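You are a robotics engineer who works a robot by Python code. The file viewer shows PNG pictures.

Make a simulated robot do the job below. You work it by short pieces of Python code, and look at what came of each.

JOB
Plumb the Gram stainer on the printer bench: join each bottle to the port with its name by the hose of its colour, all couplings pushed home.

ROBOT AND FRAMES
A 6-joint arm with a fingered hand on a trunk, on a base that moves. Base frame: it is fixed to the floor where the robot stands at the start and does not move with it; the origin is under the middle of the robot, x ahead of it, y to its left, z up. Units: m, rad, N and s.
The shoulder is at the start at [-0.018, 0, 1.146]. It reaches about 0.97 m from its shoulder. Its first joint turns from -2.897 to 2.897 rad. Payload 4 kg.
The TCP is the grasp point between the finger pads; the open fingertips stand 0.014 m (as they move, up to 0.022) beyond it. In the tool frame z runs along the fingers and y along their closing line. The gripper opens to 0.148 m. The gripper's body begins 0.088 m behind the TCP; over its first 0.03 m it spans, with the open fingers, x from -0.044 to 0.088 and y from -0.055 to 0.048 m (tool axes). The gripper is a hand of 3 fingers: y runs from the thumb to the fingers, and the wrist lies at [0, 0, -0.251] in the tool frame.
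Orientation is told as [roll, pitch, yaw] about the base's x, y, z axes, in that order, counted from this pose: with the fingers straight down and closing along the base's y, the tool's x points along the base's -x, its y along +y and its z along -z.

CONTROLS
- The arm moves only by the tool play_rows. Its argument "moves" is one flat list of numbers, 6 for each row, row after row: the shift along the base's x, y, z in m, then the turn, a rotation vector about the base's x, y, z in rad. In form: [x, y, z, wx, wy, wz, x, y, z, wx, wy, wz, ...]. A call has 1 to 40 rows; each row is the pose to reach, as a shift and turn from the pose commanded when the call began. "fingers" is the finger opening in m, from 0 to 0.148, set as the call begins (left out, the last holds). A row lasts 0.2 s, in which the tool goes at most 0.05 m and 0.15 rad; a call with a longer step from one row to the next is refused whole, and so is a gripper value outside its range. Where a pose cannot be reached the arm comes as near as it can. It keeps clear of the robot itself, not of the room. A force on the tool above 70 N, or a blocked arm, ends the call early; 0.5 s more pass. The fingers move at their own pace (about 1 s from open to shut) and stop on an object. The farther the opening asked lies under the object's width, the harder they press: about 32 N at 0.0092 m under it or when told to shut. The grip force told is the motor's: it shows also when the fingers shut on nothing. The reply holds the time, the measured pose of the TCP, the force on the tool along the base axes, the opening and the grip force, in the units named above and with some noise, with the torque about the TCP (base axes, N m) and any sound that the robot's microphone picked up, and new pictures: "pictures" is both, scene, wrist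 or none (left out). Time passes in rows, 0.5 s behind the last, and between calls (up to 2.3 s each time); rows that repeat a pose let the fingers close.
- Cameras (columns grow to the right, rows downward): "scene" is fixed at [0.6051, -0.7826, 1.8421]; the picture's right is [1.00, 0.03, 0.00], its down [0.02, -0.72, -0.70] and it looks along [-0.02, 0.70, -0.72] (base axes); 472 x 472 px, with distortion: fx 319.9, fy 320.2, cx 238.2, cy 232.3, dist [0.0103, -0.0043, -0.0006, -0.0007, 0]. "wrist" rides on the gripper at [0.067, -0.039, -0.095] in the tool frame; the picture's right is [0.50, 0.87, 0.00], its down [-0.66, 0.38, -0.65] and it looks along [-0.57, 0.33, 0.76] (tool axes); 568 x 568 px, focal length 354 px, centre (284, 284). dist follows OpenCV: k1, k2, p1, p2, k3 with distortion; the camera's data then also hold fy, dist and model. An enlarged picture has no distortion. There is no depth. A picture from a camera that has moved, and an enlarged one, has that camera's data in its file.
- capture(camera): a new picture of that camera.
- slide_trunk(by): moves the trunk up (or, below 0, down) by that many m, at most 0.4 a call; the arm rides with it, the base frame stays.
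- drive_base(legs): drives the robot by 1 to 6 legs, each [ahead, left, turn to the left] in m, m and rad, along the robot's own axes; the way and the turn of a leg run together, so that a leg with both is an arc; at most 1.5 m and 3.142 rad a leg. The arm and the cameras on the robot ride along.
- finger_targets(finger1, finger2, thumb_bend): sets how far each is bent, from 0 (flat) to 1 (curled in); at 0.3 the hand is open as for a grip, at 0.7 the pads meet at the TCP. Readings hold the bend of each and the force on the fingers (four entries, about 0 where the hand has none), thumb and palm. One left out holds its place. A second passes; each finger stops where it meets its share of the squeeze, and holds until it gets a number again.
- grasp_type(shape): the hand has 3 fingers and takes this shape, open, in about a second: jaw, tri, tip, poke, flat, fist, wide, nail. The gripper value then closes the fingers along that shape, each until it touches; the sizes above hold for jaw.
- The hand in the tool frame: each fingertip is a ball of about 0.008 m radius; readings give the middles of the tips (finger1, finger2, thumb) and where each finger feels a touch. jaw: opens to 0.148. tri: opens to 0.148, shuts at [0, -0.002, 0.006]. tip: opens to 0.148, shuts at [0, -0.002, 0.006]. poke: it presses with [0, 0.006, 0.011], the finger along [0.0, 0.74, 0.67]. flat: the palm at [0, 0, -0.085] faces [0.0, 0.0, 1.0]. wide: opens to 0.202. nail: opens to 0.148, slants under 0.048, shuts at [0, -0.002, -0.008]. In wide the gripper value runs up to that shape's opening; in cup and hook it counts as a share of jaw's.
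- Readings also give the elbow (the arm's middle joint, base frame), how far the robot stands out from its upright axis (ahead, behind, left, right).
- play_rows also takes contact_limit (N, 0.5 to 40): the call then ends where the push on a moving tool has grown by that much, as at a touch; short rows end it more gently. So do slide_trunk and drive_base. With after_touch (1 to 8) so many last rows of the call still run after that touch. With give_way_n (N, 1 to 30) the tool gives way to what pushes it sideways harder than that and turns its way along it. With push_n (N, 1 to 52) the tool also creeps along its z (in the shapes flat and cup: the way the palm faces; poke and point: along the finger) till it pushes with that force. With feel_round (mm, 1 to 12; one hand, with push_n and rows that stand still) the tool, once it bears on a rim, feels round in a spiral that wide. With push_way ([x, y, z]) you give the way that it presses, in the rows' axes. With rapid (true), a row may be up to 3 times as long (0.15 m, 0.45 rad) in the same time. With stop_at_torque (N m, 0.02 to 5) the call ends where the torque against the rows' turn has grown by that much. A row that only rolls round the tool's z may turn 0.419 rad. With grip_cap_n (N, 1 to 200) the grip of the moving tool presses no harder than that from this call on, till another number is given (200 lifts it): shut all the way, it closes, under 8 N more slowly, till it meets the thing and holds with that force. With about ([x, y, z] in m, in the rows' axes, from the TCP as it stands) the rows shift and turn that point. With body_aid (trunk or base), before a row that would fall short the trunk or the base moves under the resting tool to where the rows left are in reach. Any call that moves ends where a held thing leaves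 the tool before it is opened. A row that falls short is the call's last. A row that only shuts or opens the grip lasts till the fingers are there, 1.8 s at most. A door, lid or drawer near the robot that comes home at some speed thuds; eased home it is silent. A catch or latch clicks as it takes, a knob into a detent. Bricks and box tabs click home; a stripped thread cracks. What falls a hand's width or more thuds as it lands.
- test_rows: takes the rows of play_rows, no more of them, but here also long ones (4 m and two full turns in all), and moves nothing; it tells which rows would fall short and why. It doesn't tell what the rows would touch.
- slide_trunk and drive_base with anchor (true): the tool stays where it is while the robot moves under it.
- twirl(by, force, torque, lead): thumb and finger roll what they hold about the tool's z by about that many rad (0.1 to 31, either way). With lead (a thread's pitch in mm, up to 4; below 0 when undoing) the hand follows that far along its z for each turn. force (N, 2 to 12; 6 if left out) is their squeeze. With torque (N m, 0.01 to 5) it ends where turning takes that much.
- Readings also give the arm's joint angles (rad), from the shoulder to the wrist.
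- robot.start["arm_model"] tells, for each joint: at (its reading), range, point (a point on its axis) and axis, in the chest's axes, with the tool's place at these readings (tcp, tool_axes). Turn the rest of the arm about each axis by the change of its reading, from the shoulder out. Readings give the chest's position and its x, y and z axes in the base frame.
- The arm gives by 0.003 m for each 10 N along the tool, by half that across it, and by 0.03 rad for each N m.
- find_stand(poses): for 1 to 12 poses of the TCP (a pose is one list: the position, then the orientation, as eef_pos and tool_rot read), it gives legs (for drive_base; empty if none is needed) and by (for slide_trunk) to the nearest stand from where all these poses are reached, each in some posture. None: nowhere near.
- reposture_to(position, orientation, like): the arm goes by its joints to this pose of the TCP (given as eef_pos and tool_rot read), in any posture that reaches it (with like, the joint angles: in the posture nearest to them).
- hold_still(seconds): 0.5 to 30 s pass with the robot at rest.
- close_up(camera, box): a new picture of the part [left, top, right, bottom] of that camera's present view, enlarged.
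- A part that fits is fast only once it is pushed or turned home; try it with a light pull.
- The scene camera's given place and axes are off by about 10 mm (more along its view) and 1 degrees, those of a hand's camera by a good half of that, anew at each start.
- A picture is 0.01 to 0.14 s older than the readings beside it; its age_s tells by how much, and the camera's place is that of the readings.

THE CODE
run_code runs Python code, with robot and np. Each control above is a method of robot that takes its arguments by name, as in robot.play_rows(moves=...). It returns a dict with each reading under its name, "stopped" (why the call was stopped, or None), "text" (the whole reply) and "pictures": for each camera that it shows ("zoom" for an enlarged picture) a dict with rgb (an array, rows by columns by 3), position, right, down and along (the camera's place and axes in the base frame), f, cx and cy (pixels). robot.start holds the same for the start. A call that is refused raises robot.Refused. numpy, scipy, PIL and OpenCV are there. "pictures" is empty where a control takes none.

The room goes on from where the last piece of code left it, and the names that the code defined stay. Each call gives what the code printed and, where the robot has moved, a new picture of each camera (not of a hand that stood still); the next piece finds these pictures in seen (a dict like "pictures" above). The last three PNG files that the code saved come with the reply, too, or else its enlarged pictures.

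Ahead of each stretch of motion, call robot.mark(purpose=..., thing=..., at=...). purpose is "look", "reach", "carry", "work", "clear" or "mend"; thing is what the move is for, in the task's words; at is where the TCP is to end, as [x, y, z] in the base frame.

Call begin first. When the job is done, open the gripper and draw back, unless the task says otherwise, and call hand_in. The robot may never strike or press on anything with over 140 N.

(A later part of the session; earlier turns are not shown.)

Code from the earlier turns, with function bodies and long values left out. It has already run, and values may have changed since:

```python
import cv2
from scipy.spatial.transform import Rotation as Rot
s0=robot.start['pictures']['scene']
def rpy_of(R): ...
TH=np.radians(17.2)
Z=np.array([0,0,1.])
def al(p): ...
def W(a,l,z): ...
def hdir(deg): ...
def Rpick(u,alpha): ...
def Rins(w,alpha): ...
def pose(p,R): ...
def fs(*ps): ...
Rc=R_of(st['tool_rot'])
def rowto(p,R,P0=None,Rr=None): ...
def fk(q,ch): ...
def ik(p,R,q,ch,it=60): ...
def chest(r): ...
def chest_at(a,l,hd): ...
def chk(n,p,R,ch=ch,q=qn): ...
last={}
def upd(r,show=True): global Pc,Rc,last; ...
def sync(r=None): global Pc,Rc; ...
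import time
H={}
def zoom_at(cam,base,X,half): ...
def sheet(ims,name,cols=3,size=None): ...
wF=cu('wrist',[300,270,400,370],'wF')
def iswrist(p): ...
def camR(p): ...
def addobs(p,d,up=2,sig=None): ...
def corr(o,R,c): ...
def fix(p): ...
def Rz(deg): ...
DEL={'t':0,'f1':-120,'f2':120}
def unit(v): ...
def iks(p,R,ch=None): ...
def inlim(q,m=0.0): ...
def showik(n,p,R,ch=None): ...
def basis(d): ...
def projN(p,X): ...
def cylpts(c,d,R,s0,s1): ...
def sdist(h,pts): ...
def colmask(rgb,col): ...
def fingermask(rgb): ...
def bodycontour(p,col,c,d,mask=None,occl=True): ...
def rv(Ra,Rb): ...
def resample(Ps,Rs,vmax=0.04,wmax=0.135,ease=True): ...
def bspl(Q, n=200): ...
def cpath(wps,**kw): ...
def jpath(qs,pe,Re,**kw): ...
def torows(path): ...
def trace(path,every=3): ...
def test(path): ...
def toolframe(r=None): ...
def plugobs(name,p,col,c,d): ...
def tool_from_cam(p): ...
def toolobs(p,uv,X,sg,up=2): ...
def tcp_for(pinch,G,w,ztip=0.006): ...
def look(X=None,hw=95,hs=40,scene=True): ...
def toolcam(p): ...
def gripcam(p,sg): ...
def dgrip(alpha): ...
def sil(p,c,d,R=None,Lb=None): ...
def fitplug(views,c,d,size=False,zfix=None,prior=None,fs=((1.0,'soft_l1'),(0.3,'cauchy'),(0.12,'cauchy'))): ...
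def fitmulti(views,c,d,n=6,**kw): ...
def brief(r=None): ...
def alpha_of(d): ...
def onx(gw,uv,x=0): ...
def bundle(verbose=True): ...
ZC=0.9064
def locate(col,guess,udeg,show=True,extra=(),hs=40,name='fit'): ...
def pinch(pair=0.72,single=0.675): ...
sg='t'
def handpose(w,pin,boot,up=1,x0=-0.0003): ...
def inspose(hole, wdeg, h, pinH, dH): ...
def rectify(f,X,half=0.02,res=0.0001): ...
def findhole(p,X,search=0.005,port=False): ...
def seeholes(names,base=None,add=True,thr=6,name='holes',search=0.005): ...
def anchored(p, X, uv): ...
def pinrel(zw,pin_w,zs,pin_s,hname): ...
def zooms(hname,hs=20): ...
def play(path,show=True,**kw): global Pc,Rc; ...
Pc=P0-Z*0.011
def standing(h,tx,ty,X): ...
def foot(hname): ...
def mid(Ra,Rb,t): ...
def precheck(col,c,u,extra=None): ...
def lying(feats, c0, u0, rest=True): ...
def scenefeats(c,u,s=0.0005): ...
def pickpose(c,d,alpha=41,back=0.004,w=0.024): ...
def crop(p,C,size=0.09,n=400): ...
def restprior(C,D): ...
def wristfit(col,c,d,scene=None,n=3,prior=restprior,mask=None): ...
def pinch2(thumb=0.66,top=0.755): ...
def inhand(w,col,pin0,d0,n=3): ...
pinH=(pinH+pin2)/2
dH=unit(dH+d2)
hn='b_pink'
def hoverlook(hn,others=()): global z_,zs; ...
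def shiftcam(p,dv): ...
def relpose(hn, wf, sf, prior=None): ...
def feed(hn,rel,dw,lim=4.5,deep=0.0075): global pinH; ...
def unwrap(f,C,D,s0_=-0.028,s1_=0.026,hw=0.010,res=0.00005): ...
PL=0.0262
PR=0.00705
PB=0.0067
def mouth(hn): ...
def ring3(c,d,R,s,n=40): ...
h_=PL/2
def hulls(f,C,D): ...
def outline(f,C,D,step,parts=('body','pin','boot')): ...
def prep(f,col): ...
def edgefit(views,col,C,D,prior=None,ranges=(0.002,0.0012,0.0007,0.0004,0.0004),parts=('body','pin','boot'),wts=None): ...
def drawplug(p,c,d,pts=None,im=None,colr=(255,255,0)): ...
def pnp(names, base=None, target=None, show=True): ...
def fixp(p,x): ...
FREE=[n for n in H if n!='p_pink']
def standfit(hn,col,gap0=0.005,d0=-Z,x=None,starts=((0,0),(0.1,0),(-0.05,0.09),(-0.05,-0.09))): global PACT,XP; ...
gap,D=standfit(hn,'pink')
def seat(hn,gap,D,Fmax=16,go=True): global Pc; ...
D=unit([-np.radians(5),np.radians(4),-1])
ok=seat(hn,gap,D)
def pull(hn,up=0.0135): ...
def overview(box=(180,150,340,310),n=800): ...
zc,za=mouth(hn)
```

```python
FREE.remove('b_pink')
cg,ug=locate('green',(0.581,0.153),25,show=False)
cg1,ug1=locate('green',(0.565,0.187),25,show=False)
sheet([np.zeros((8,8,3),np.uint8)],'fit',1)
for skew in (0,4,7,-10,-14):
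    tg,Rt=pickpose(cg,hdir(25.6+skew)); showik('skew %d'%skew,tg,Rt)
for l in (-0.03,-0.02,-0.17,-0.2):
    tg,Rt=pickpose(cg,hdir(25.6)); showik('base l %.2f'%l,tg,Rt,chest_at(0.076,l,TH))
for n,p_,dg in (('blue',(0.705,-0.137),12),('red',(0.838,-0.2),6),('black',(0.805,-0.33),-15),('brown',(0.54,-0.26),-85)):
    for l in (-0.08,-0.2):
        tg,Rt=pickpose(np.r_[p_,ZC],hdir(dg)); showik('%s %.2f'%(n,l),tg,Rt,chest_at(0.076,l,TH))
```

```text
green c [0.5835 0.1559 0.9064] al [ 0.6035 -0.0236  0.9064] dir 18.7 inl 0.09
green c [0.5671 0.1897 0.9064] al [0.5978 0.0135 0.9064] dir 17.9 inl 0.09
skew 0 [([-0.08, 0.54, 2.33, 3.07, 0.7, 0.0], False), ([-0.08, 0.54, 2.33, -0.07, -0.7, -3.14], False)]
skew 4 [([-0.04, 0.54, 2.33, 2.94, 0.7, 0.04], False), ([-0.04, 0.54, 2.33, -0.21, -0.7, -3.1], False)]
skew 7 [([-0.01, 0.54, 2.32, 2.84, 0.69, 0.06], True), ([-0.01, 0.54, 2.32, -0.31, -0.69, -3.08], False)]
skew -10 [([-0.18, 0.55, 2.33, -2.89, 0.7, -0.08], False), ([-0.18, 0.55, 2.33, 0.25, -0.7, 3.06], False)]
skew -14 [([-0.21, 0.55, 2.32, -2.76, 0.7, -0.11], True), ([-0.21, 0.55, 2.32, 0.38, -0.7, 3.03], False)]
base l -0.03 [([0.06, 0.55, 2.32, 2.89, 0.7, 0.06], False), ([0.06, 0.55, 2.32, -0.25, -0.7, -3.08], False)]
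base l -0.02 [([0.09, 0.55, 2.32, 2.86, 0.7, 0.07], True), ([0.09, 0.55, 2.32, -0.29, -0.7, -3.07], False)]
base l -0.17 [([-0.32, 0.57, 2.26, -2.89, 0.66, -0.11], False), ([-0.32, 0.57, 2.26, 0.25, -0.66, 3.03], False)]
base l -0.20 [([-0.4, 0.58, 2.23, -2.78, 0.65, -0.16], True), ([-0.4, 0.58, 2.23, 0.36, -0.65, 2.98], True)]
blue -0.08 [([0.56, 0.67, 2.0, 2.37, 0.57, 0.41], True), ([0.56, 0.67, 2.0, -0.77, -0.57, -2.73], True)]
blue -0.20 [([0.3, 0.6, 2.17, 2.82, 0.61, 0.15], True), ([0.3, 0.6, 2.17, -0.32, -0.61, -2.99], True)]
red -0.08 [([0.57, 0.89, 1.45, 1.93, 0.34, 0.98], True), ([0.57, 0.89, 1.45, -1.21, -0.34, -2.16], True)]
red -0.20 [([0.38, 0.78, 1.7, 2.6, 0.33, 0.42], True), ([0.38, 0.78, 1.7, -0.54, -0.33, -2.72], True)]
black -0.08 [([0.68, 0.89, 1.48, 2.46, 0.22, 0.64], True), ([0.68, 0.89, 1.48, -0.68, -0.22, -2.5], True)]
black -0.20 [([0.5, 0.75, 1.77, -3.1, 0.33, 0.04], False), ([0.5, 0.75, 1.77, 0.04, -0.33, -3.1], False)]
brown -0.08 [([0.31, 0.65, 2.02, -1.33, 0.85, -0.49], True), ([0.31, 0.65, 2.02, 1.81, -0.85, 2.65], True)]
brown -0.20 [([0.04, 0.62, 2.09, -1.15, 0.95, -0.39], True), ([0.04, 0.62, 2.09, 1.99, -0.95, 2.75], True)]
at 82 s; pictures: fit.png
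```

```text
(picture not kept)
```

```python
def ikpos(p,q,ch):
    q=np.array(q,float)
    for k in range(30):
        P,Rr,ax,pt=fk(q,ch); e=p-P
        if np.linalg.norm(e)<1e-5: break
        J=np.array([np.cross(ax[i],P-pt[i]) for i in (0,1,3)]).T; dq=np.linalg.solve(J.T@J+1e-5*np.eye(3),J.T@e); q[[0,1,3]]+=dq*min(1,0.3/np.abs(dq).max())
    return q,np.linalg.norm(e)
def wpath(pts,Rend,qend,wmid=(),hold0=True,hold1=True,**kw):
    # TCP along a rounded path through pts; wrist joints run smoothly to those of qend
    ch=chest(last); q0,_=ik(Pc,Rc,last['joint angles'],ch); n=100
    Bp=bspl([Pc]+list(pts),n); w0,w1=q0[4:],np.array(qend)[4:]
    Bw=bspl([w0]+([w0] if hold0 else [])+[np.array(w) for w in wmid]+([w1] if hold1 else [])+[w1],n)
    q=q0.copy(); Rs=[]; worst=0
    for p,w in zip(Bp,Bw):
        q[4:]=w; q,e=ikpos(p,q,ch); worst=max(worst,e); Rs.append(fk(q,ch)[1])
    if worst>1e-3: print('out of reach by',worst)
    e0,e1=rv(Rc,Rs[0]),rv(Rend,Rs[-1])
    Rs=[Rot.from_rotvec(e0*(1-t)+e1*t).as_matrix()@R for t,R in zip(np.linspace(0,1,n),Rs)]
    return resample(Bp,Rs,**kw)
def goodq(p,R,ch=None):
    qs=[q for q in iks(p,R,ch) if q[5]>0]; return qs[0]
def trace(path,every=3):
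    ch=chest(last);q=np.array(last['joint angles'])
    for i,(p,R) in enumerate(path):
        qo=q.copy(); q,e=ik(p,R,q,ch); bad=not inlim(q,0.02) or e>1e-3
        if every and (i%every==0 or i==len(path)-1 or bad): print(i,np.round(al(p),3),'wr',np.round(al(p-0.251*R[:,2]),2),np.round(q[[0,1,3,4,5,6]],2),'LIMIT' if bad else '')
    return q
def lyingfit(col,c,u,views=None,scene=True,show=True,starts=(0,)):
    V=[fix(v) for v in (views or [])]
    if scene: V.append(fix(zoom_at('scene',fix(s0),c,30)))
    best=None
    for dg in starts:
        o=edgefit(V,col,np.array(c),Rz(dg)@u,prior=lambda C,D:restprior(C,D)*np.array([1,1 if len(V)>1 else 8]),ranges=(0.003,0.002,0.001,0.0006,0.0005))
        if best is None or o[2]>best[2]: best=o
    C,D=best[:2]; print(col,'c',C,'al',al(C),'yaw %.1f pitch %.1f'%(np.degrees(np.arctan2(D[1],D[0])),np.degrees(np.arcsin(-D[2]))),'inliers',best[2:])
    if show: sheet([drawplug(crop(f,C,0.08,360),C,D) for f in V],'fit',len(V))
    return C,D
cg,dg=lyingfit('green',cg,hdir(24),[wF])
yaw=np.degrees(np.arctan2(dg[1],dg[0]))
tg,Rt=pickpose(cg,hdir(yaw),back=0.0055); pinchpt=tg+Rt@np.array([0,0.01,0.006]); Rt=Rz(8)@Rt; tg=pinchpt-Rt@np.array([0,0.01,0.006])
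pre=tg+Z*0.018; qe=goodq(pre,Rt); print(qe,goodq(tg,Rt))
wd=unit([-Rc[0,2],-Rc[1,2],0])
path=wpath([Pc+Z*0.06+wd*0.02,W(0.57,-0.12,1.12),W(0.555,-0.03,1.03),pre],Rt,qe,wmid=[(0.8,0.25,0.85)],hold0=False,hold1=False); trace(path,2)
```

```text
green c [0.5818 0.1551 0.9062] al [ 0.6016 -0.0239  0.9062] yaw 27.3 pitch 0.6 inliers (62, 112)
[0.0072 0.4933 0.     2.323  2.7292 0.654  0.1147] [0.0071 0.5465 0.     2.3148 2.7512 0.6953 0.0866]
0 [ 0.671 -0.184  1.05 ] wr [ 0.55 -0.1   1.25] [ 0.03  0.38  1.83 -0.92  0.43  1.46] 
2 [ 0.658 -0.175  1.079] wr [ 0.53 -0.11  1.29] [ 0.07  0.29  1.85 -0.56  0.4   1.33] 
4 [ 0.64  -0.163  1.099] wr [ 0.51 -0.13  1.31] [ 0.11  0.21  1.89 -0.19  0.38  1.2 ] 
6 [ 0.616 -0.148  1.11 ] wr [ 0.48 -0.14  1.32] [0.15 0.14 1.97 0.18 0.38 1.06] 
8 [ 0.593 -0.131  1.112] wr [ 0.45 -0.15  1.32] [0.18 0.08 2.06 0.55 0.38 0.93] 
10 [ 0.575 -0.11   1.103] wr [ 0.43 -0.16  1.3 ] [0.21 0.05 2.15 0.93 0.4  0.79] 
12 [ 0.565 -0.085  1.085] wr [ 0.42 -0.15  1.27] [0.21 0.07 2.24 1.31 0.44 0.65] 
14 [ 0.561 -0.058  1.055] wr [ 0.41 -0.14  1.23] [0.18 0.14 2.31 1.72 0.48 0.5 ] 
16 [ 0.569 -0.037  1.011] wr [ 0.4  -0.12  1.18] [0.12 0.26 2.35 2.16 0.55 0.33] 
18 [ 0.591 -0.026  0.951] wr [ 0.41 -0.09  1.12] [0.03 0.45 2.34 2.64 0.64 0.15] 
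19 [ 0.596 -0.025  0.938] wr [ 0.42 -0.08  1.1 ] [0.01 0.49 2.32 2.73 0.65 0.11]
at 82 s; pictures: fit.png
```

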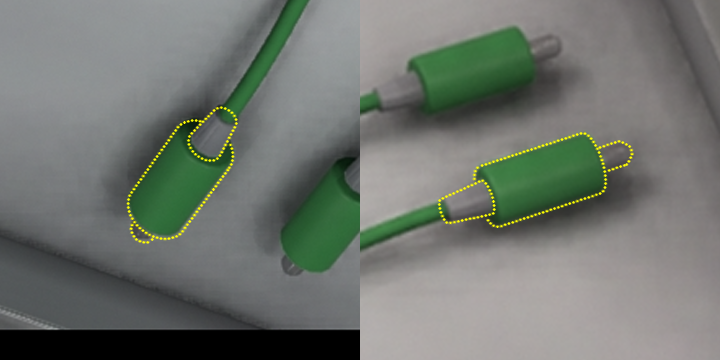

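```python
r=play([(Pc+Z*0.0025,Rc),(Pc+Z*0.0045,Rc),(Pc+Z*0.0045,Rc)],show=False); print('pull',r['force'],r['finger forces'])
zc,za=mouth('b_pink')
def skewed(c,d,skew,**kw):
    tg,Rt=pickpose(c,d,**kw); pp=tg+Rt@np.array([0,0.01,0.006]); Rt=Rz(skew)@Rt; return pp-Rt@np.array([0,0.01,0.006]),Rt
tg,Rt=skewed(cg,hdir(yaw),6.5,back=0.0055); pre=tg+Z*0.018; qe=goodq(pre,Rt); print(goodq(tg,Rt))
path=wpath([Pc+Z*0.07+wd*0.02,W(0.57,-0.12,1.12),W(0.555,-0.03,1.03),pre],Rt,qe,wmid=[(0.8,0.3,0.85)],hold0=True,hold1=False); trace(path,50)
robot.mark(purpose='reach',thing='green hose coupling',at=[float(x) for x in tg])
r=play(path,fingers=0.024); print(r['joint angles'])
def precheck(col,c,d):
    w_=robot.close_up(camera='wrist',box=[194,190,394,390])['pictures']['zoom']; s_=zoom_at('scene',fix(s0),c,30)
    C,D=lyingfit(col,c,d,[w_,s_],scene=False,show=False)
    sheet([drawplug(crop(fix(p),C,0.08,400),C,D) for p in (w_,s_)]+[overview(n=640)],'fit',3); return C,D
c,d=precheck('green',cg,dg)
```

```text
pull [0.1, -0.1, -0.5] [0.0, 0.0, 0.1, 0.0, 0.1, 0.1]
[-0.0054  0.5456  0.      2.3187  2.7989  0.6951  0.0738]
0 [ 0.667 -0.18   1.067] wr [ 0.54 -0.09  1.26] [ 0.01  0.34  1.85 -0.97  0.45  1.46] 
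21 [ 0.596 -0.025  0.938] wr [ 0.41 -0.08  1.1 ] [-0.01  0.49  2.33  2.78  0.65  0.1 ] 
t 87.7 stop None pos [0.5774 0.1526 0.9368] al [ 0.5967 -0.025   0.9368] rpy [-0.853, -0.002, 2.159] F [-1.4, 0.3, 0.2] w 0.0232 gf 0.1
[-0.003, 0.497, 0.0, 2.325, 2.777, 0.656, 0.101]
green c [0.582  0.1526 0.9068] al [ 0.6011 -0.0263  0.9068] yaw 26.8 pitch 1.0 inliers (59, 92)
at 88 s; pictures: scene, wrist, fit.png
```

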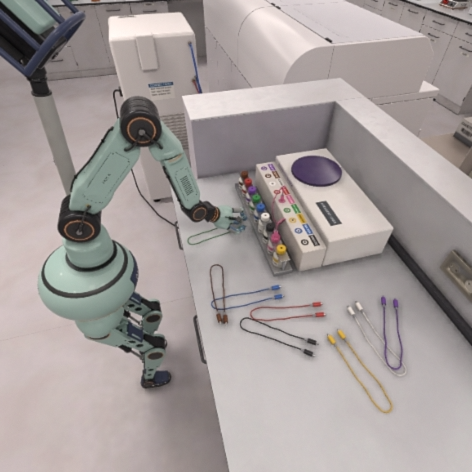

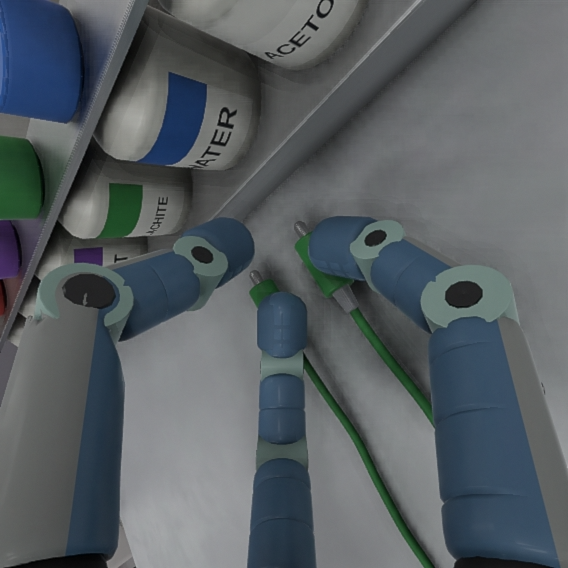

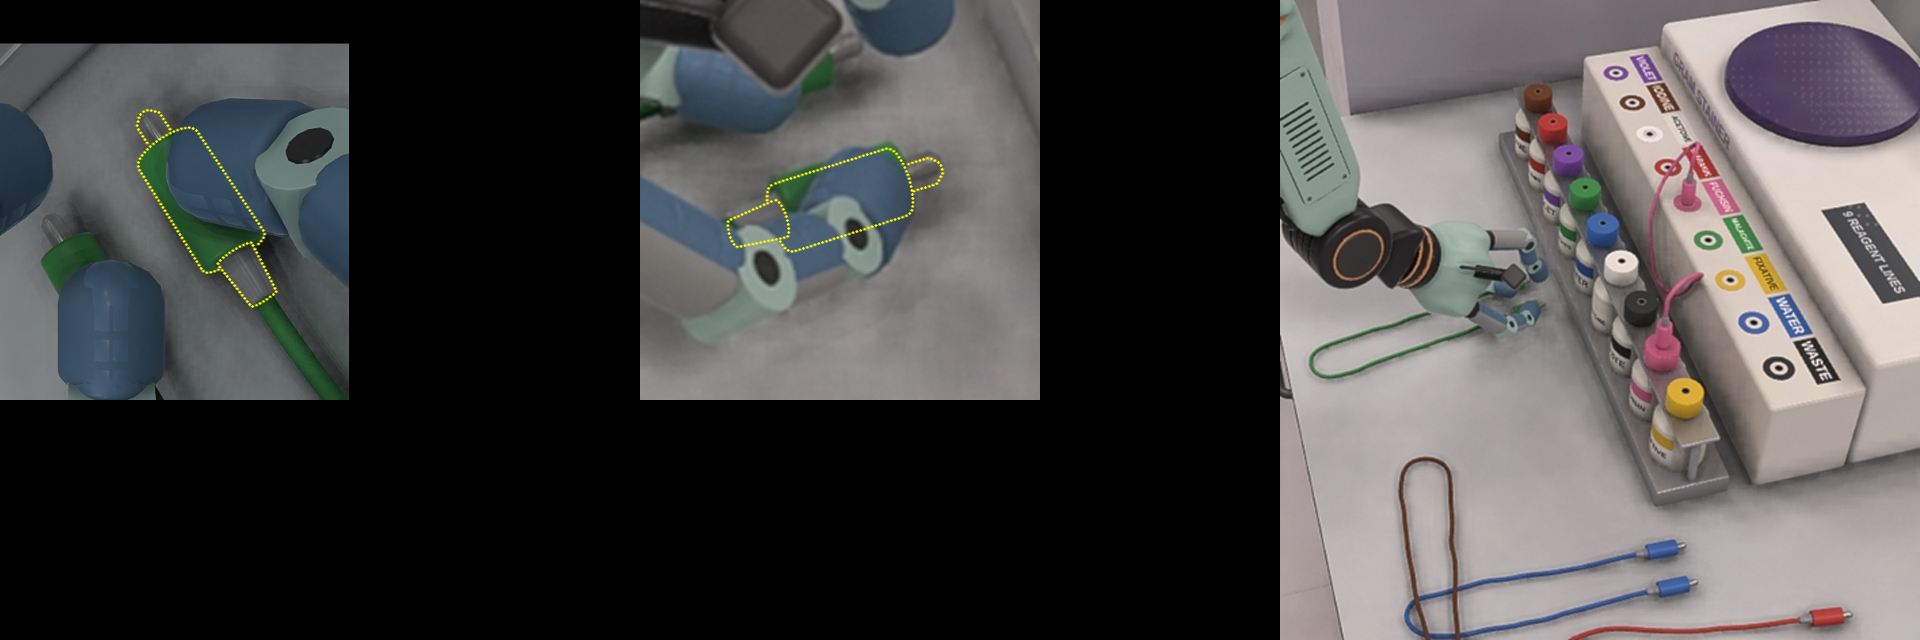

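```python
def handrel(C):
    cam=tool_from_cam(robot.capture(camera='wrist')['pictures']['wrist'])[0]; dv=Pc-cam; print('cmd-cam',np.round(dv*1000,1),'cmd-eef',np.round((Pc-last['eef_pos'])*1000,1)); dv[2]=0; return C+dv
def grab(c,d,skew=0,alpha=41,back=0.005,thumb=0.66):
    global wH
    tg,Rt=skewed(handrel(c),d,skew,alpha=alpha,back=back); print('down by',np.round((tg-Pc)*1000,1))
    tg[2]+=Pc[2]-0.0008-0.5*(last['eef_pos'][2]+tool_from_cam(robot.capture(camera='wrist')['pictures']['wrist'])[0][2]+0.0005)
    r=play(cpath([(tg+Z*0.014,Rt),(tg,Rt)],vmax=0.006),contact_limit=3); print(' ff',r['finger forces'])
    w_=robot.close_up(camera='wrist',box=[194,190,394,390])['pictures']['zoom']
    if r['stopped'] and Pc[2]-tg[2]>0.003: print('STOPPED HIGH'); brief(); sheet([w_['rgb']],'fit',1); return False
    ok=pinch2(thumb); wH=robot.close_up(camera='wrist',box=[194,190,394,390])['pictures']['zoom']
    sheet([w_['rgb'],wH['rgb']],'fit',2,400); return ok
def inhand(col,w=None,pin0=(0,-0.0115,0.0255),a0=39,dx0=0,show=True,starts=((0,0),(0.002,0),(-0.002,0),(0,4),(0,-4))):
    global pinH,dH
    w=w or robot.close_up(camera='wrist',box=[194,190,394,390])['pictures']['zoom']; gw=gripcam(w,sg); best=None
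    xm=0.5*(last['fingertips'][0][0]+last['fingertips'][1][0])
    for ds,da in starts:
        d0=unit(dgrip(a0+da)+np.array([dx0,0,0])); pp=np.array(pin0)-dgrip(a0)*0.025; c0=pp+d0*(0.025-PL/2-PB+ds)
        o=edgefit([gw],col,c0,d0,prior=lambda C,D:np.array([(C[0]-D[0]*0.005-xm)*60,(D[0]-dx0)*0.7]),ranges=(0.002,0.001,0.0005,0.0003))
        if best is None or o[2]>best[2]: best=o
    C,D=best[:2]; pinH,dH=C+D*(PL/2+PB),D
    print('in hand: pin',pinH,'d',D,'alpha %.1f'%alpha_of(D),'inliers',best[2:],'xm %.4f'%xm)
    if show: sheet([drawplug(gw,C,D)],'hand',1,450)
    return pinH,dH
ok=grab(c,unit([d[0],d[1],0]),6.5,back=0.0055); print(ok)
if ok: inhand('green',dx0=0.08)
```

```text
cmd-cam [-0.7  2.2  1.2] cmd-eef [-0.7  0.1  1.4]
down by [ -0.6  -0.3 -18. ]
t 89.0 stop None pos [0.5766 0.1523 0.9212] al [ 0.5958 -0.025   0.9212] rpy [-0.857, -0.001, 2.152] F [0.8, -0.1, 2.5] w 0.0233 gf 0.0
 ff [1.1, 1.0, 0.1, 0.0, 0.0, 0.0]
step 1 [1.8, 1.8] [0.0136, -0.0136]
t 91.0 stop None pos [0.5782 0.1523 0.92  ] al [ 0.5974 -0.0255  0.92  ] rpy [-0.855, 0.0, 2.153] F [0.6, -0.1, -0.7] w 0.0082 gf 6.3
 bend [0.67, 0.67, 0.66] ff [6.3, 6.3, 0.0, 0.1, 0.0, 0.0] tq [0.01, -0.01, 0.01] 
 tips(grip) [[0.0133, 0.0038, 0.0065], [-0.0122, 0.0038, 0.0056], [-0.0002, -0.017, 0.0065]]
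 touch(grip) [[0.0061, 0.0041, 0.0068], [-0.0071, 0.0044, 0.0057], None]
  ['mean force: [-0.2, -0.14, 0.19]']
True
in hand: pin [ 0.0021 -0.0126  0.0261] d [ 0.0741 -0.6889  0.721 ] alpha 43.7 inliers (67, 75) xm 0.0005
at 91 s; pictures: scene, wrist, fit.png, hand.png
```

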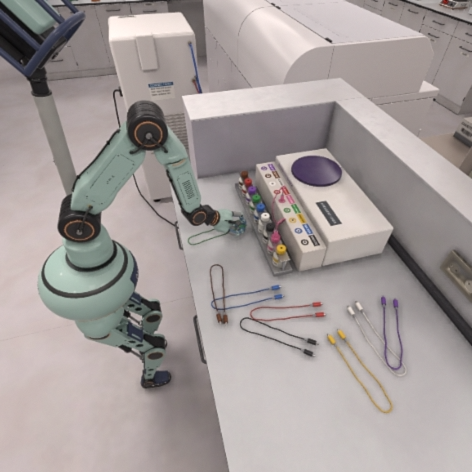

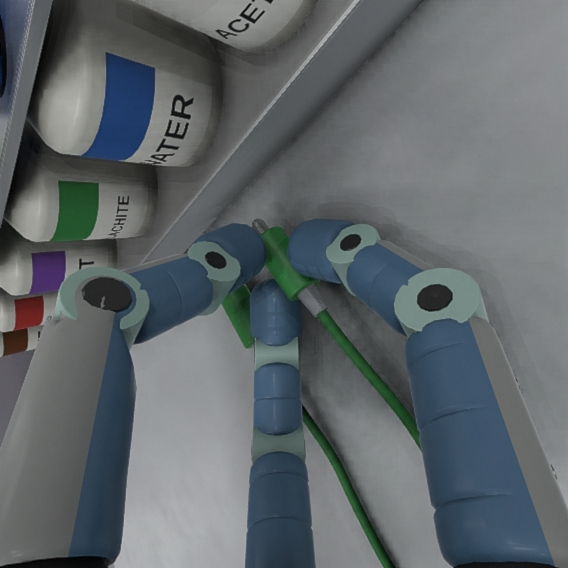

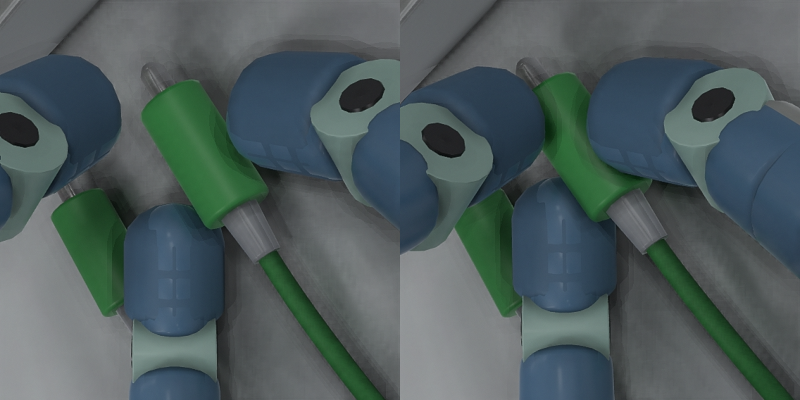

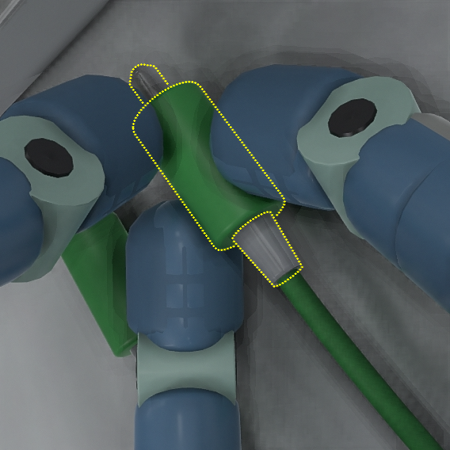

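```python
def plan_carry(hn,WD,via,wmid=(),h=0.008,every=3,**kw):
    tg,Rt=inspose(H[hn],WD,h,pinH,dH); qe=goodq(tg,Rt); print('goal',np.round(qe[[0,1,3,4,5,6]],2))
    path=[(Pc+Z*0.004,Rc)]+wpath([Pc+Z*0.06]+list(via)+[tg+Z*0.045,tg],Rt,qe,wmid=wmid,**kw); trace(path,every); return tg,Rt,path
hn='p_green'; col='green'
tg,Rt,path=plan_carry(hn,-25,[W(0.60,-0.06,1.10),W(0.69,-0.08,1.13)],wmid=[(1.0,0.4,0.7)])
```

```text
goal [-0.16  0.54  1.6  -1.11  0.52  1.45]
0 [ 0.595 -0.025  0.924] wr [ 0.41 -0.08  1.09] [-0.01  0.53  2.32  2.81  0.69  0.07] 
3 [ 0.597 -0.036  1.017] wr [ 0.41 -0.11  1.16] [0.08 0.31 2.36 2.49 0.64 0.18] 
6 [ 0.605 -0.055  1.079] wr [ 0.43 -0.15  1.24] [0.18 0.18 2.23 1.85 0.54 0.4 ] 
9 [ 0.626 -0.065  1.105] wr [ 0.47 -0.15  1.28] [0.17 0.17 2.06 1.31 0.47 0.59] 
12 [ 0.655 -0.072  1.118] wr [ 0.51 -0.13  1.31] [0.11 0.21 1.89 0.79 0.45 0.78] 
15 [ 0.684 -0.077  1.122] wr [ 0.55 -0.1   1.33] [0.04 0.26 1.76 0.27 0.45 0.96] 
18 [ 0.71  -0.08   1.119] wr [ 0.57 -0.06  1.33] [-0.05  0.33  1.66 -0.26  0.47  1.15] 
21 [ 0.738 -0.08   1.104] wr [ 0.59 -0.02  1.3 ] [-0.13  0.42  1.62 -0.79  0.5   1.34] 
24 [ 0.757 -0.08   1.054] wr [0.61 0.01 1.23] [-0.16  0.54  1.6  -1.11  0.52  1.45]
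at 91 s; pictures: none, as the robot has not moved
```

```python
def hover(hn,col,usescene=True):
    global PACT,XP
    X=H[hn]; inhand(col,pin0=pinH,a0=alpha_of(dH),dx0=dH[0],show=False,starts=((0,0),(0.001,2),(-0.001,-2)))
    x=pnp(FREE,target=hn); XP=x
    wz=robot.close_up(camera='wrist',box=[190,170,390,370])['pictures']['zoom']; sz=zoom_at('scene',fix(s0),X+Z*0.025,24)
    fw,fs_=fixp(wz,x),fix(sz); Pt,Rt_=tool_from_cam(wz); PACT=Pt+x[:3]; G=Rot.from_rotvec(x[3:]).as_matrix()@Rt_@Rz(-DEL[sg])
    pin=PACT+G@pinH; D=G@dH; C=pin-D*(PL/2+PB)
    print('wrist only: pin-hole mm',np.round((pin-X)*1000,1),'lean',np.round(np.degrees(-D[:2]),1))
    if usescene:
        C2,D2,n1,n2=edgefit([fw,fs_],col,C,D,ranges=(0.0015,0.001,0.0006),wts=[1,1.0]); pin2=C2+D2*(PL/2+PB)
        print('both      : pin-hole mm',np.round((pin2-X)*1000,1),'lean',np.round(np.degrees(-D2[:2]),1),n1,n2)
    else: pin2,D2=pin,D
    ims=[]
    for f in (fw,fs_):
        q=crop(f,X+Z*0.024,0.075,520); im=drawplug(q,C,D)
        cv2.polylines(im,[np.round((projN(q,ring3(X,Z,0.004,0))-0.5)*16).astype(np.int32)],True,(0,255,255),1,cv2.LINE_AA,4); ims.append(im)
    sheet(ims+[overview(n=520)],'fit',3); return pin-X,D,pin2-X,D2
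robot.mark(purpose='carry',thing='green hose coupling to the MALACHITE port',at=[float(x) for x in tg])
r=play(path); print(r['finger forces'])
rel,dw,rel2,dw2=hover(hn,col)
```

```text
t 96.5 stop None pos [0.7474 0.1466 1.0541] al [ 0.7573 -0.081   1.0541] rpy [0.771, -0.077, -1.708] F [-0.2, 0.1, 0.1] w 0.0082 gf 6.2
[5.9, 5.9, 0.1, 0.0, 0.1, 0.0]
in hand: pin [ 0.003  -0.0126  0.0267] d [ 0.1253 -0.7323  0.6694] alpha 47.6 inliers (29, 34) xm -0.0004
pnp [('p_green', 20, [-0.4, 0.3]), ('p_blue', 24, [-0.1, 0.4]), ('p_black', 23, [0.1, 0.2])] shift [ 0.1 -0.   0.2] res 0.5
wrist only: pin-hole mm [ 2.5 -0.1 10.2] lean [ 3.1 -3.3]
both      : pin-hole mm [ 2.2 -0.2 10.2] lean [ 3.4 -3.1] 46 91
at 96 s; pictures: scene, wrist, fit.png
```

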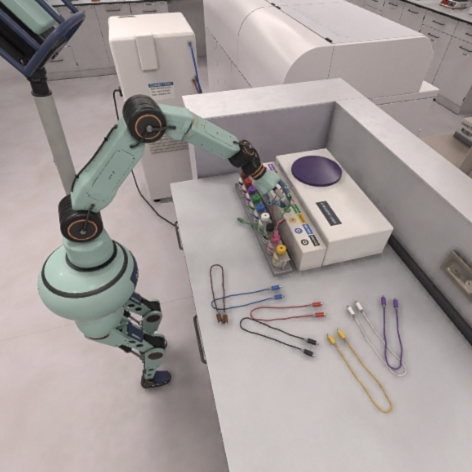

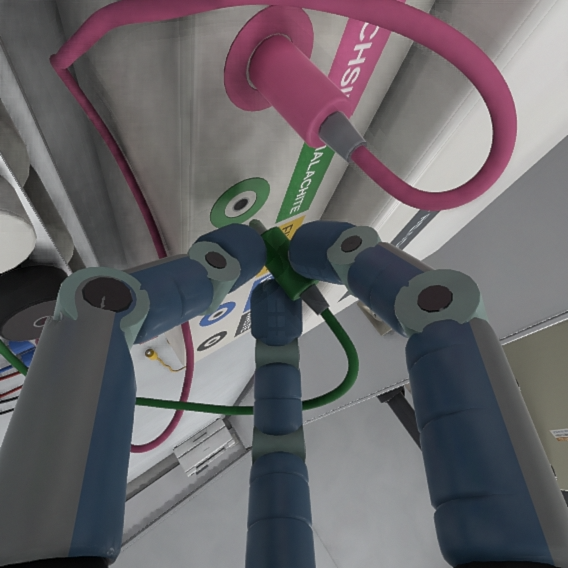

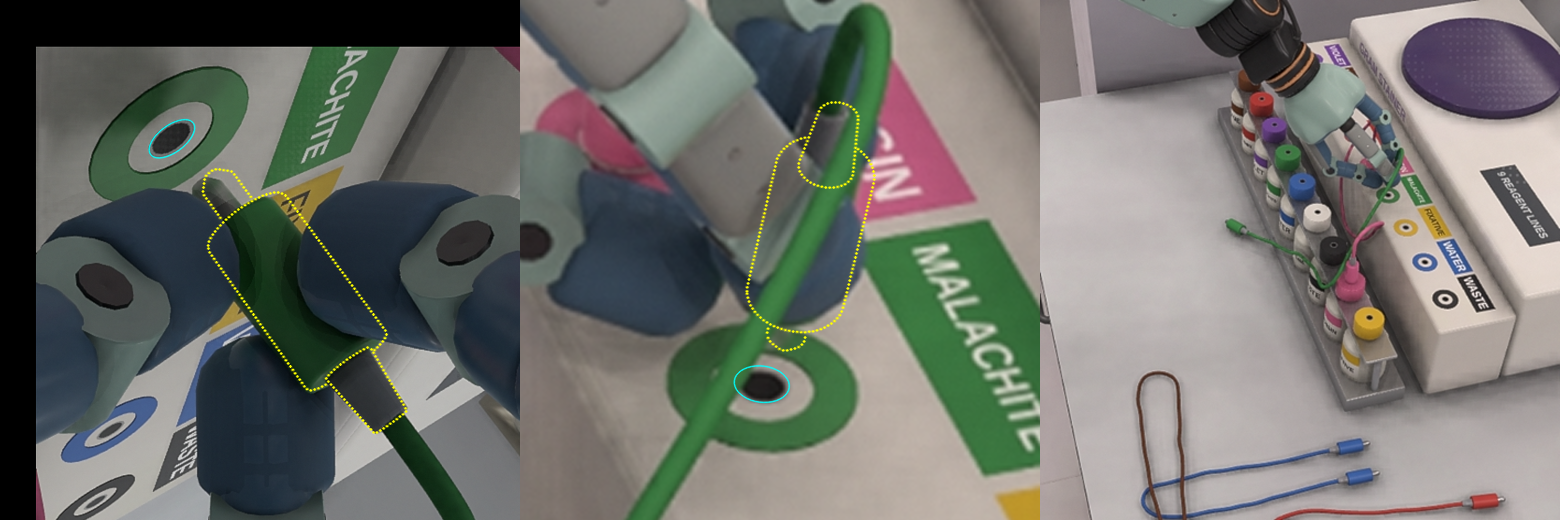

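```python
def prep(f,col):
    F=cv2.GaussianBlur(np.log(f['rgb'].astype(np.float32)+12)*90,(0,0),1.2); fm=fingermask(f['rgb'])
    if col=='blue': fm&=~colmask(f['rgb'],'blue')
    fm=cv2.morphologyEx(fm.astype(np.uint8),cv2.MORPH_OPEN,np.ones((5,5),np.uint8))>0
    return F,fm
def bright(im): 
    m=np.percentile(im,97); return np.clip(255*(im/max(m,60))**0.7,0,255).astype(np.uint8)
wz=robot.close_up(camera='wrist',box=[194,190,394,390])['pictures']['zoom']
pP,dP=inhand('green',w=wH,dx0=0.08,show=False)
gw=gripcam(wz,sg); gw2=dict(gw); gw2['rgb']=bright(gw['rgb'])
C=pP-dP*(PL/2+PB); o=edgefit([gw],'green',C,dP,ranges=(0.0006,0.0004,0.0003)); print(o,o[0]+o[1]*(PL/2+PB),alpha_of(o[1]))
fm=fingermask(gw['rgb'])
sheet([drawplug(gw2,C,dP),drawplug(gw2,o[0],o[1]),np.dstack([fm*255]*3).astype(np.uint8)],'fit',3,520)
```

```text
in hand: pin [ 0.002  -0.0125  0.0262] d [ 0.0741 -0.6902  0.7198] alpha 43.8 inliers (63, 67) xm -0.0004
(array([0.0003, 0.0012, 0.0123]), array([ 0.0913, -0.7116,  0.6967]), 33, 34) [ 0.0022 -0.0129  0.0261] 45.604960166717
at 96 s; pictures: fit.png
```

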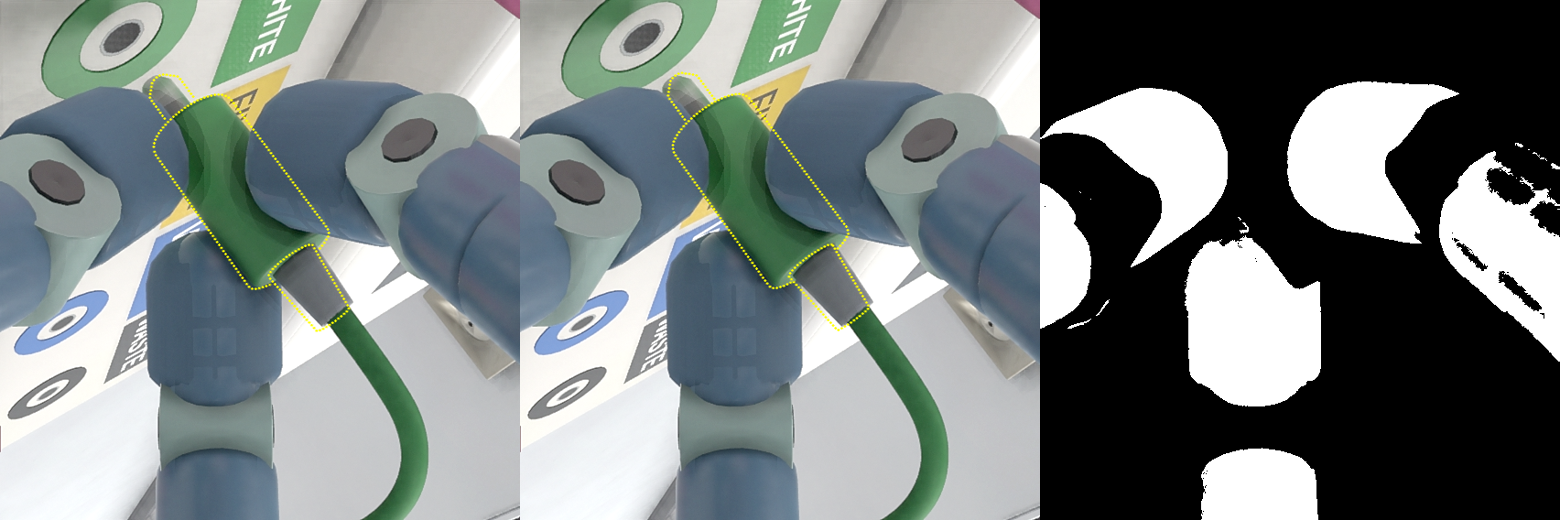

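```python
def model_pts(o,C,D):
    # outline points, tangents and inward hints for N poses, camera at o
    v=o-C; ax=(v*D).sum(1,keepdims=True); e1=v-ax*D; rho=np.linalg.norm(e1,axis=1,keepdims=True); e1=e1/rho; e2=np.cross(D,e1)
    rear=bool(np.median(ax)<0); P=[];T=[];Wt=[]
    def pt(R,s,th): return C[:,None]+D[:,None]*np.asarray(s)[None,:,None]+(np.asarray(R)[None,:,None])*(np.cos(th)[...,None]*e1[:,None]+np.sin(th)[...,None]*e2[:,None])
    def side(R0,s0_,R1,s1_,n,w):
        t=np.linspace(0,1,n); R=R0+(R1-R0)*t; s=s0_+(s1_-s0_)*t; k=(R1-R0)/(s1_-s0_)
        th=np.arccos(np.clip((R0+k*(ax-s0_))/rho,-1,1))*np.ones((1,n))
        for sgn in (1,-1):
            a=pt(R,s,sgn*th); P.append(a); T.append(pt(R+k*1e-4,s+1e-4,sgn*th)-a); Wt.append(np.full(n,w))
    def arc(R,s,a0,a1,n,w):
        th=np.radians(np.linspace(a0,a1,n))[None]*np.ones((len(C),1)); a=pt(np.full(n,R),np.full(n,s),th); P.append(a); T.append(pt(np.full(n,R),np.full(n,s),th+0.01)-a); Wt.append(np.full(n,w))
    side(PR,-h_+0.001,PR,h_-0.001,16,1)
    near,far=(h_,-h_) if rear else (-h_,h_); sn=np.sign(near)
    arc(PR-0.0002,near-sn*0.0002,-78,78,14,1)
    arc(PR-0.0002,far+sn*0.0002,100,138,5,1); arc(PR-0.0002,far+sn*0.0002,-138,-100,5,1)
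    if rear:
        side(0.0039,-h_-0.0005,0.0028,-0.0231,9,1.2); arc(0.0039,-h_,-70,70,9,0.8); arc(0.0028,-0.0234,-60,60,5,0.8)
        side(0.00275,h_+0.0035,0.00275,0.0203,6,1.2); side(0.00275,0.0207,0.0013,0.0221,2,1); arc(0.0013,0.0222,-60,60,3,1)
    else:
        side(0.0037,-h_-0.003,0.0028,-0.0231,7,1.2); arc(0.0028,-0.0234,-60,60,5,0.8)
        side(0.00275,h_+0.0005,0.00275,0.0203,7,1.2); side(0.00275,0.0207,0.0013,0.0221,2,1); arc(0.0013,0.0222,120,240,3,1)
    return np.concatenate(P,1),np.concatenate(T,1),np.concatenate(Wt)
def gradimg(f,col,sig):
    F=cv2.GaussianBlur(np.log(f['rgb'].astype(np.float32)+12),(0,0),sig); gx=cv2.Sobel(F,cv2.CV_32F,1,0)*sig/8*2.5; gy=cv2.Sobel(F,cv2.CV_32F,0,1)*sig/8*2.5
    return np.dstack([gx,gy])
def occl(f,col):
    fm=fingermask(f['rgb'])
    if col=='blue': fm&=~colmask(f['rgb'],'blue')
    fm=cv2.morphologyEx(fm.astype(np.uint8),cv2.MORPH_OPEN,np.ones((5,5),np.uint8))
    return fm
def samp(im,uv):
    uv=(uv-0.5).astype(np.float32); return cv2.remap(im,uv[...,0],uv[...,1],cv2.INTER_LINEAR,borderMode=cv2.BORDER_CONSTANT,borderValue=0)
def score(f,Gi,fm,C,D):
    P,T,Wt=model_pts(f['position'],C,D); uv=projN(f,P); t=projN(f,P+T)-uv; n=np.stack([t[...,1],-t[...,0]],-1); n/=np.linalg.norm(n,axis=-1,keepdims=True)+1e-12
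    gx,gy=samp(np.ascontiguousarray(Gi[...,:3]),uv),samp(np.ascontiguousarray(Gi[...,3:]),uv)
    gn=np.linalg.norm(gx*n[...,:1]+gy*n[...,1:],axis=-1); gt=np.linalg.norm(gx*n[...,1:]-gy*n[...,:1],axis=-1)
    g=np.maximum(gn-1.5*gt,0); s=g/(g+0.25)
    pix=f['f']/((C[0]-f['position'])@f['along']); cu_=projN(f,C)[:,None]; sgn=np.sign(((cu_-uv)*n).sum(-1,keepdims=True))
    oc=samp(fm.astype(np.float32),uv+sgn*n*max(2.5,0.0007*pix))
    return ((s*(1-oc)+0.12*oc)*Wt).sum(1)
def cemfit(views,col,C,D,sp=0.0015,sd=0.06,prior=None,wts=None,N=500,its=16,seed=0):
    rng=np.random.default_rng(seed); a,b=basis(D); wts=wts or [1]*len(views)
    mu=np.zeros(5); S=np.diag([sp]*3+[sd]*2)**2; FM=[occl(f,col) for f in views]; cache={}
    for it in range(its):
        mm=0.0005 if it<its*0.35 else (0.00025 if it<its*0.65 else 0.00013)
        x=rng.multivariate_normal(mu,S,N); x[0]=mu; Cs=C+x[:,:3]; Ds=D+x[:,3:4]*a+x[:,4:5]*b; Ds/=np.linalg.norm(Ds,axis=1,keepdims=True); sc=0
        for i,f in enumerate(views):
            pix=f['f']/((C-f['position'])@f['along']); key=(i,mm)
            if key not in cache: cache[key]=gradimg(f,col,max(1.0,mm*pix))
            sc=sc+wts[i]*score(f,cache[key],FM[i],Cs,Ds)
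        tot=sc-(prior(Cs,Ds) if prior else 0)
        el=x[np.argsort(-tot)[:N//12]]; mu_=el.mean(0); dx=el-mu; S=0.7*dx.T@dx/len(el)+0.3*S; mu=mu_
    return C+mu[:3],unit(D+mu[3]*a+mu[4]*b),float(tot.max())
def bestfit(views,col,C,D,tries=3,**kw):
    R_=[cemfit(views,col,C,D,seed=s_,**kw) for s_ in range(tries)]; R_.sort(key=lambda r:-r[2])
    return R_[0][0],R_[0][1],[round(r[2],1) for r in R_],max(np.linalg.norm(r[0]-R_[0][0]) for r in R_)
def inhand(col,w=None,pin0=(0,-0.012,0.026),d0=None,show=True,sp=0.0015,sd=0.06):
    global pinH,dH
    w=w or robot.close_up(camera='wrist',box=[194,190,394,390])['pictures']['zoom']; gw=gripcam(w,sg); d0=dgrip(42) if d0 is None else d0
    xm=0.5*(last['fingertips'][0][0]+last['fingertips'][1][0])*0.5
    C,D,sc,spread=bestfit([gw],col,np.array(pin0)-d0*(PL/2+PB),d0,sp=sp,sd=sd,prior=lambda C,D:0.5*((C[:,0]-D[:,0]*0.005-xm)/0.0008)**2+0.5*((D[:,0]-d0[0])/0.05)**2)
    pinH,dH=C+D*(PL/2+PB),D
    print('in hand: pin',pinH,'d',D,'alpha %.1f'%alpha_of(D),'scores',sc,'spread %.1f'%(spread*1000))
    g2=dict(gw); g2['rgb']=bright(gw['rgb']); im=drawplug(g2,C,D)
    if show: sheet([im],'hand',1,450)
    return im
t=time.time(); i1=inhand('green',w=wH,d0=dP,show=False); i2=inhand('green',w=wz,pin0=pinH,d0=dH,show=False); print(time.time()-t)
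sheet([i1,i2],'fit',2,520)
```

```text
in hand: pin [ 0.0017 -0.0125  0.0265] d [ 0.0729 -0.6919  0.7183] alpha 43.9 scores [42.0, 42.0, 42.0] spread 0.0
in hand: pin [ 0.0013 -0.0135  0.0259] d [ 0.076  -0.7507  0.6563] alpha 48.8 scores [51.1, 51.1, 51.1] spread 0.0
5.870176315307617
at 96 s; pictures: fit.png
```

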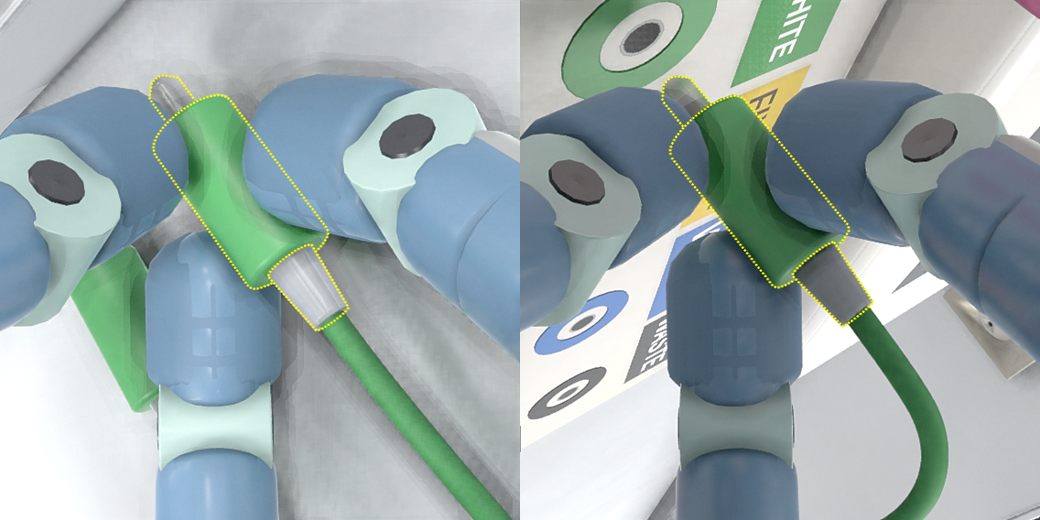

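```python
def hover(hn,col,ov=True):
    global PACT,XP
    X=H[hn]; wz=robot.close_up(camera='wrist',box=[190,170,390,370])['pictures']['zoom']
    inhand(col,w=wz,pin0=pinH,d0=dH,show=False,sp=0.001)
    x=pnp(FREE,target=hn); XP=x; sz=zoom_at('scene',fix(s0),X+Z*0.025,24)
    fw,fs_=fixp(wz,x),fix(sz); Pt,Rt_=tool_from_cam(wz); PACT=Pt+x[:3]; G=Rot.from_rotvec(x[3:]).as_matrix()@Rt_@Rz(-DEL[sg])
    pin=PACT+G@pinH; D=G@dH; C=pin-D*(PL/2+PB)
    print('pin-hole mm',np.round((pin-X)*1000,1),'lean',np.round(np.degrees(-D[:2]),1),'actual-cmd',np.round((PACT-Pc)*1000,1))
    ims=[]
    for f in (fw,fs_):
        q=crop(f,X+Z*0.024,0.075,480); q['rgb']=bright(q['rgb']); im=drawplug(q,C,D)
        cv2.polylines(im,[np.round((projN(q,ring3(X,Z,0.004,0))-0.5)*16).astype(np.int32)],True,(0,255,255),1,cv2.LINE_AA,4); ims.append(im)
    sheet(ims+([overview(n=480)] if ov else []),'fit',3 if ov else 2); return pin-X,D
rel,dw=hover(hn,col,False)
```

```text
in hand: pin [ 0.0013 -0.0135  0.0259] d [ 0.0753 -0.7503  0.6568] alpha 48.8 scores [50.2, 50.1, 50.1] spread 0.0
pnp [('p_green', 20, [-0.4, 0.3]), ('p_blue', 25, [-0.1, 0.4]), ('p_black', 23, [0.1, 0.2])] shift [ 0.1 -0.   0.2] res 0.5
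pin-hole mm [ 1.1 -1.6 10.3] lean [ 4.7 -0.6] actual-cmd [ 1.8 -0.7  0. ]
at 96 s; pictures: fit.png
```

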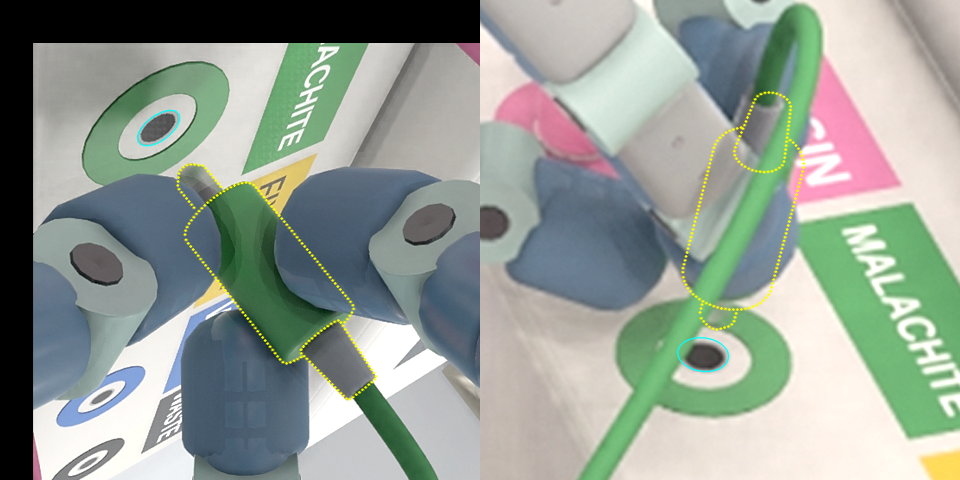

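```python
def feed(hn,rel,dw,lim=4.5,deep=0.0075,frac=1.0):
    G=Rc@Rz(-DEL[sg]); pin=Pc+G@pinH; Rn=Rot.from_rotvec(np.cross(dw,-Z)*frac).as_matrix()@Rc; Gn=Rn@Rz(-DEL[sg])
    base=pin-rel-Gn@pinH   # TCP with the pin-ball centre at the mouth
    pth=[(base+Z*max(0.006,rel[2]*0.7),Rn),(base+Z*0.0045,Rn)]+[(base+Z*h,Rn) for h in np.arange(0.0025,-deep,-0.002)]
    r=play(pth,contact_limit=lim,show=False); print('fed: ball centre %.1f mm below the mouth'%((base[2]-Pc[2])*1000),'F',r['force'],'ff',r['finger forces'],'stop',bool(r['stopped']),r.get('heard')); return base
def standfit(hn,col,gap0=0.005,d0=-Z,x=None,ws=0.6):
    global XP,PACT
    X=H[hn]; x=pnp([n for n in FREE if n!=hn]) if x is None else x; XP=x
    wz=robot.close_up(camera='wrist',box=[190,170,390,370])['pictures']['zoom']; sz=zoom_at('scene',fix(s0),X+Z*0.02,24)
    PACT=tool_from_cam(wz)[0]+x[:3]; fw,fs_=fixp(wz,x),fix(sz)
    C,D,sc,spread=bestfit([fw,fs_],col,X-d0*(gap0+PL/2),d0,wts=[1,ws],sp=0.0015,sd=0.05,prior=lambda C,D:0.5*(np.linalg.norm(np.cross(X-C,D),axis=1)/0.0008)**2,tries=2)
    gap=(X-C)@D-PL/2
    print('gap %.1f mm'%(gap*1000),'lean deg (x,y)',np.round(np.degrees(-D[:2]),1),'axis off',np.round((C+D*((X-C)@D)-X)*1000,1),'scores',sc,'actual-cmd',np.round((PACT-Pc)*1000,1))
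    ims=[]
    for f in (fw,fs_):
        q=crop(f,X+Z*0.02,0.065,440); q['rgb']=bright(q['rgb']); ims.append(drawplug(q,C,D))
    zc=robot.close_up(camera='wrist',box=[225,190,305,270])['pictures']['zoom']
    sheet(ims+[cv2.resize(bright(zc['rgb']),(440,440))],'fit',3); return gap,D
robot.mark(purpose='work',thing='green hose coupling into the MALACHITE port',at=[float(x) for x in Pc-rel-Z*0.002])
base=feed(hn,rel,dw,frac=0.6)
gap,D=standfit(hn,col)
```

```text
fed: ball centre 3.5 mm below the mouth F [-0.1, 0.2, 1.3] ff [6.0, 6.0, 0.1, 0.1, 0.0, 0.0] stop True None
pnp [('p_yellow', 21, [-2.6, 1.9]), ('p_blue', 21, [-2.7, 2.8]), ('p_black', 18, [-2.6, 3.0])] shift [0.7 0.2 0.7] res 0.9
gap 5.4 mm lean deg (x,y) [-1.9  0.2] axis off [0.7 0.4 0. ] scores [50.3, 50.3] actual-cmd [1.5 0.3 0.9]
at 98 s; pictures: scene, wrist, fit.png
```

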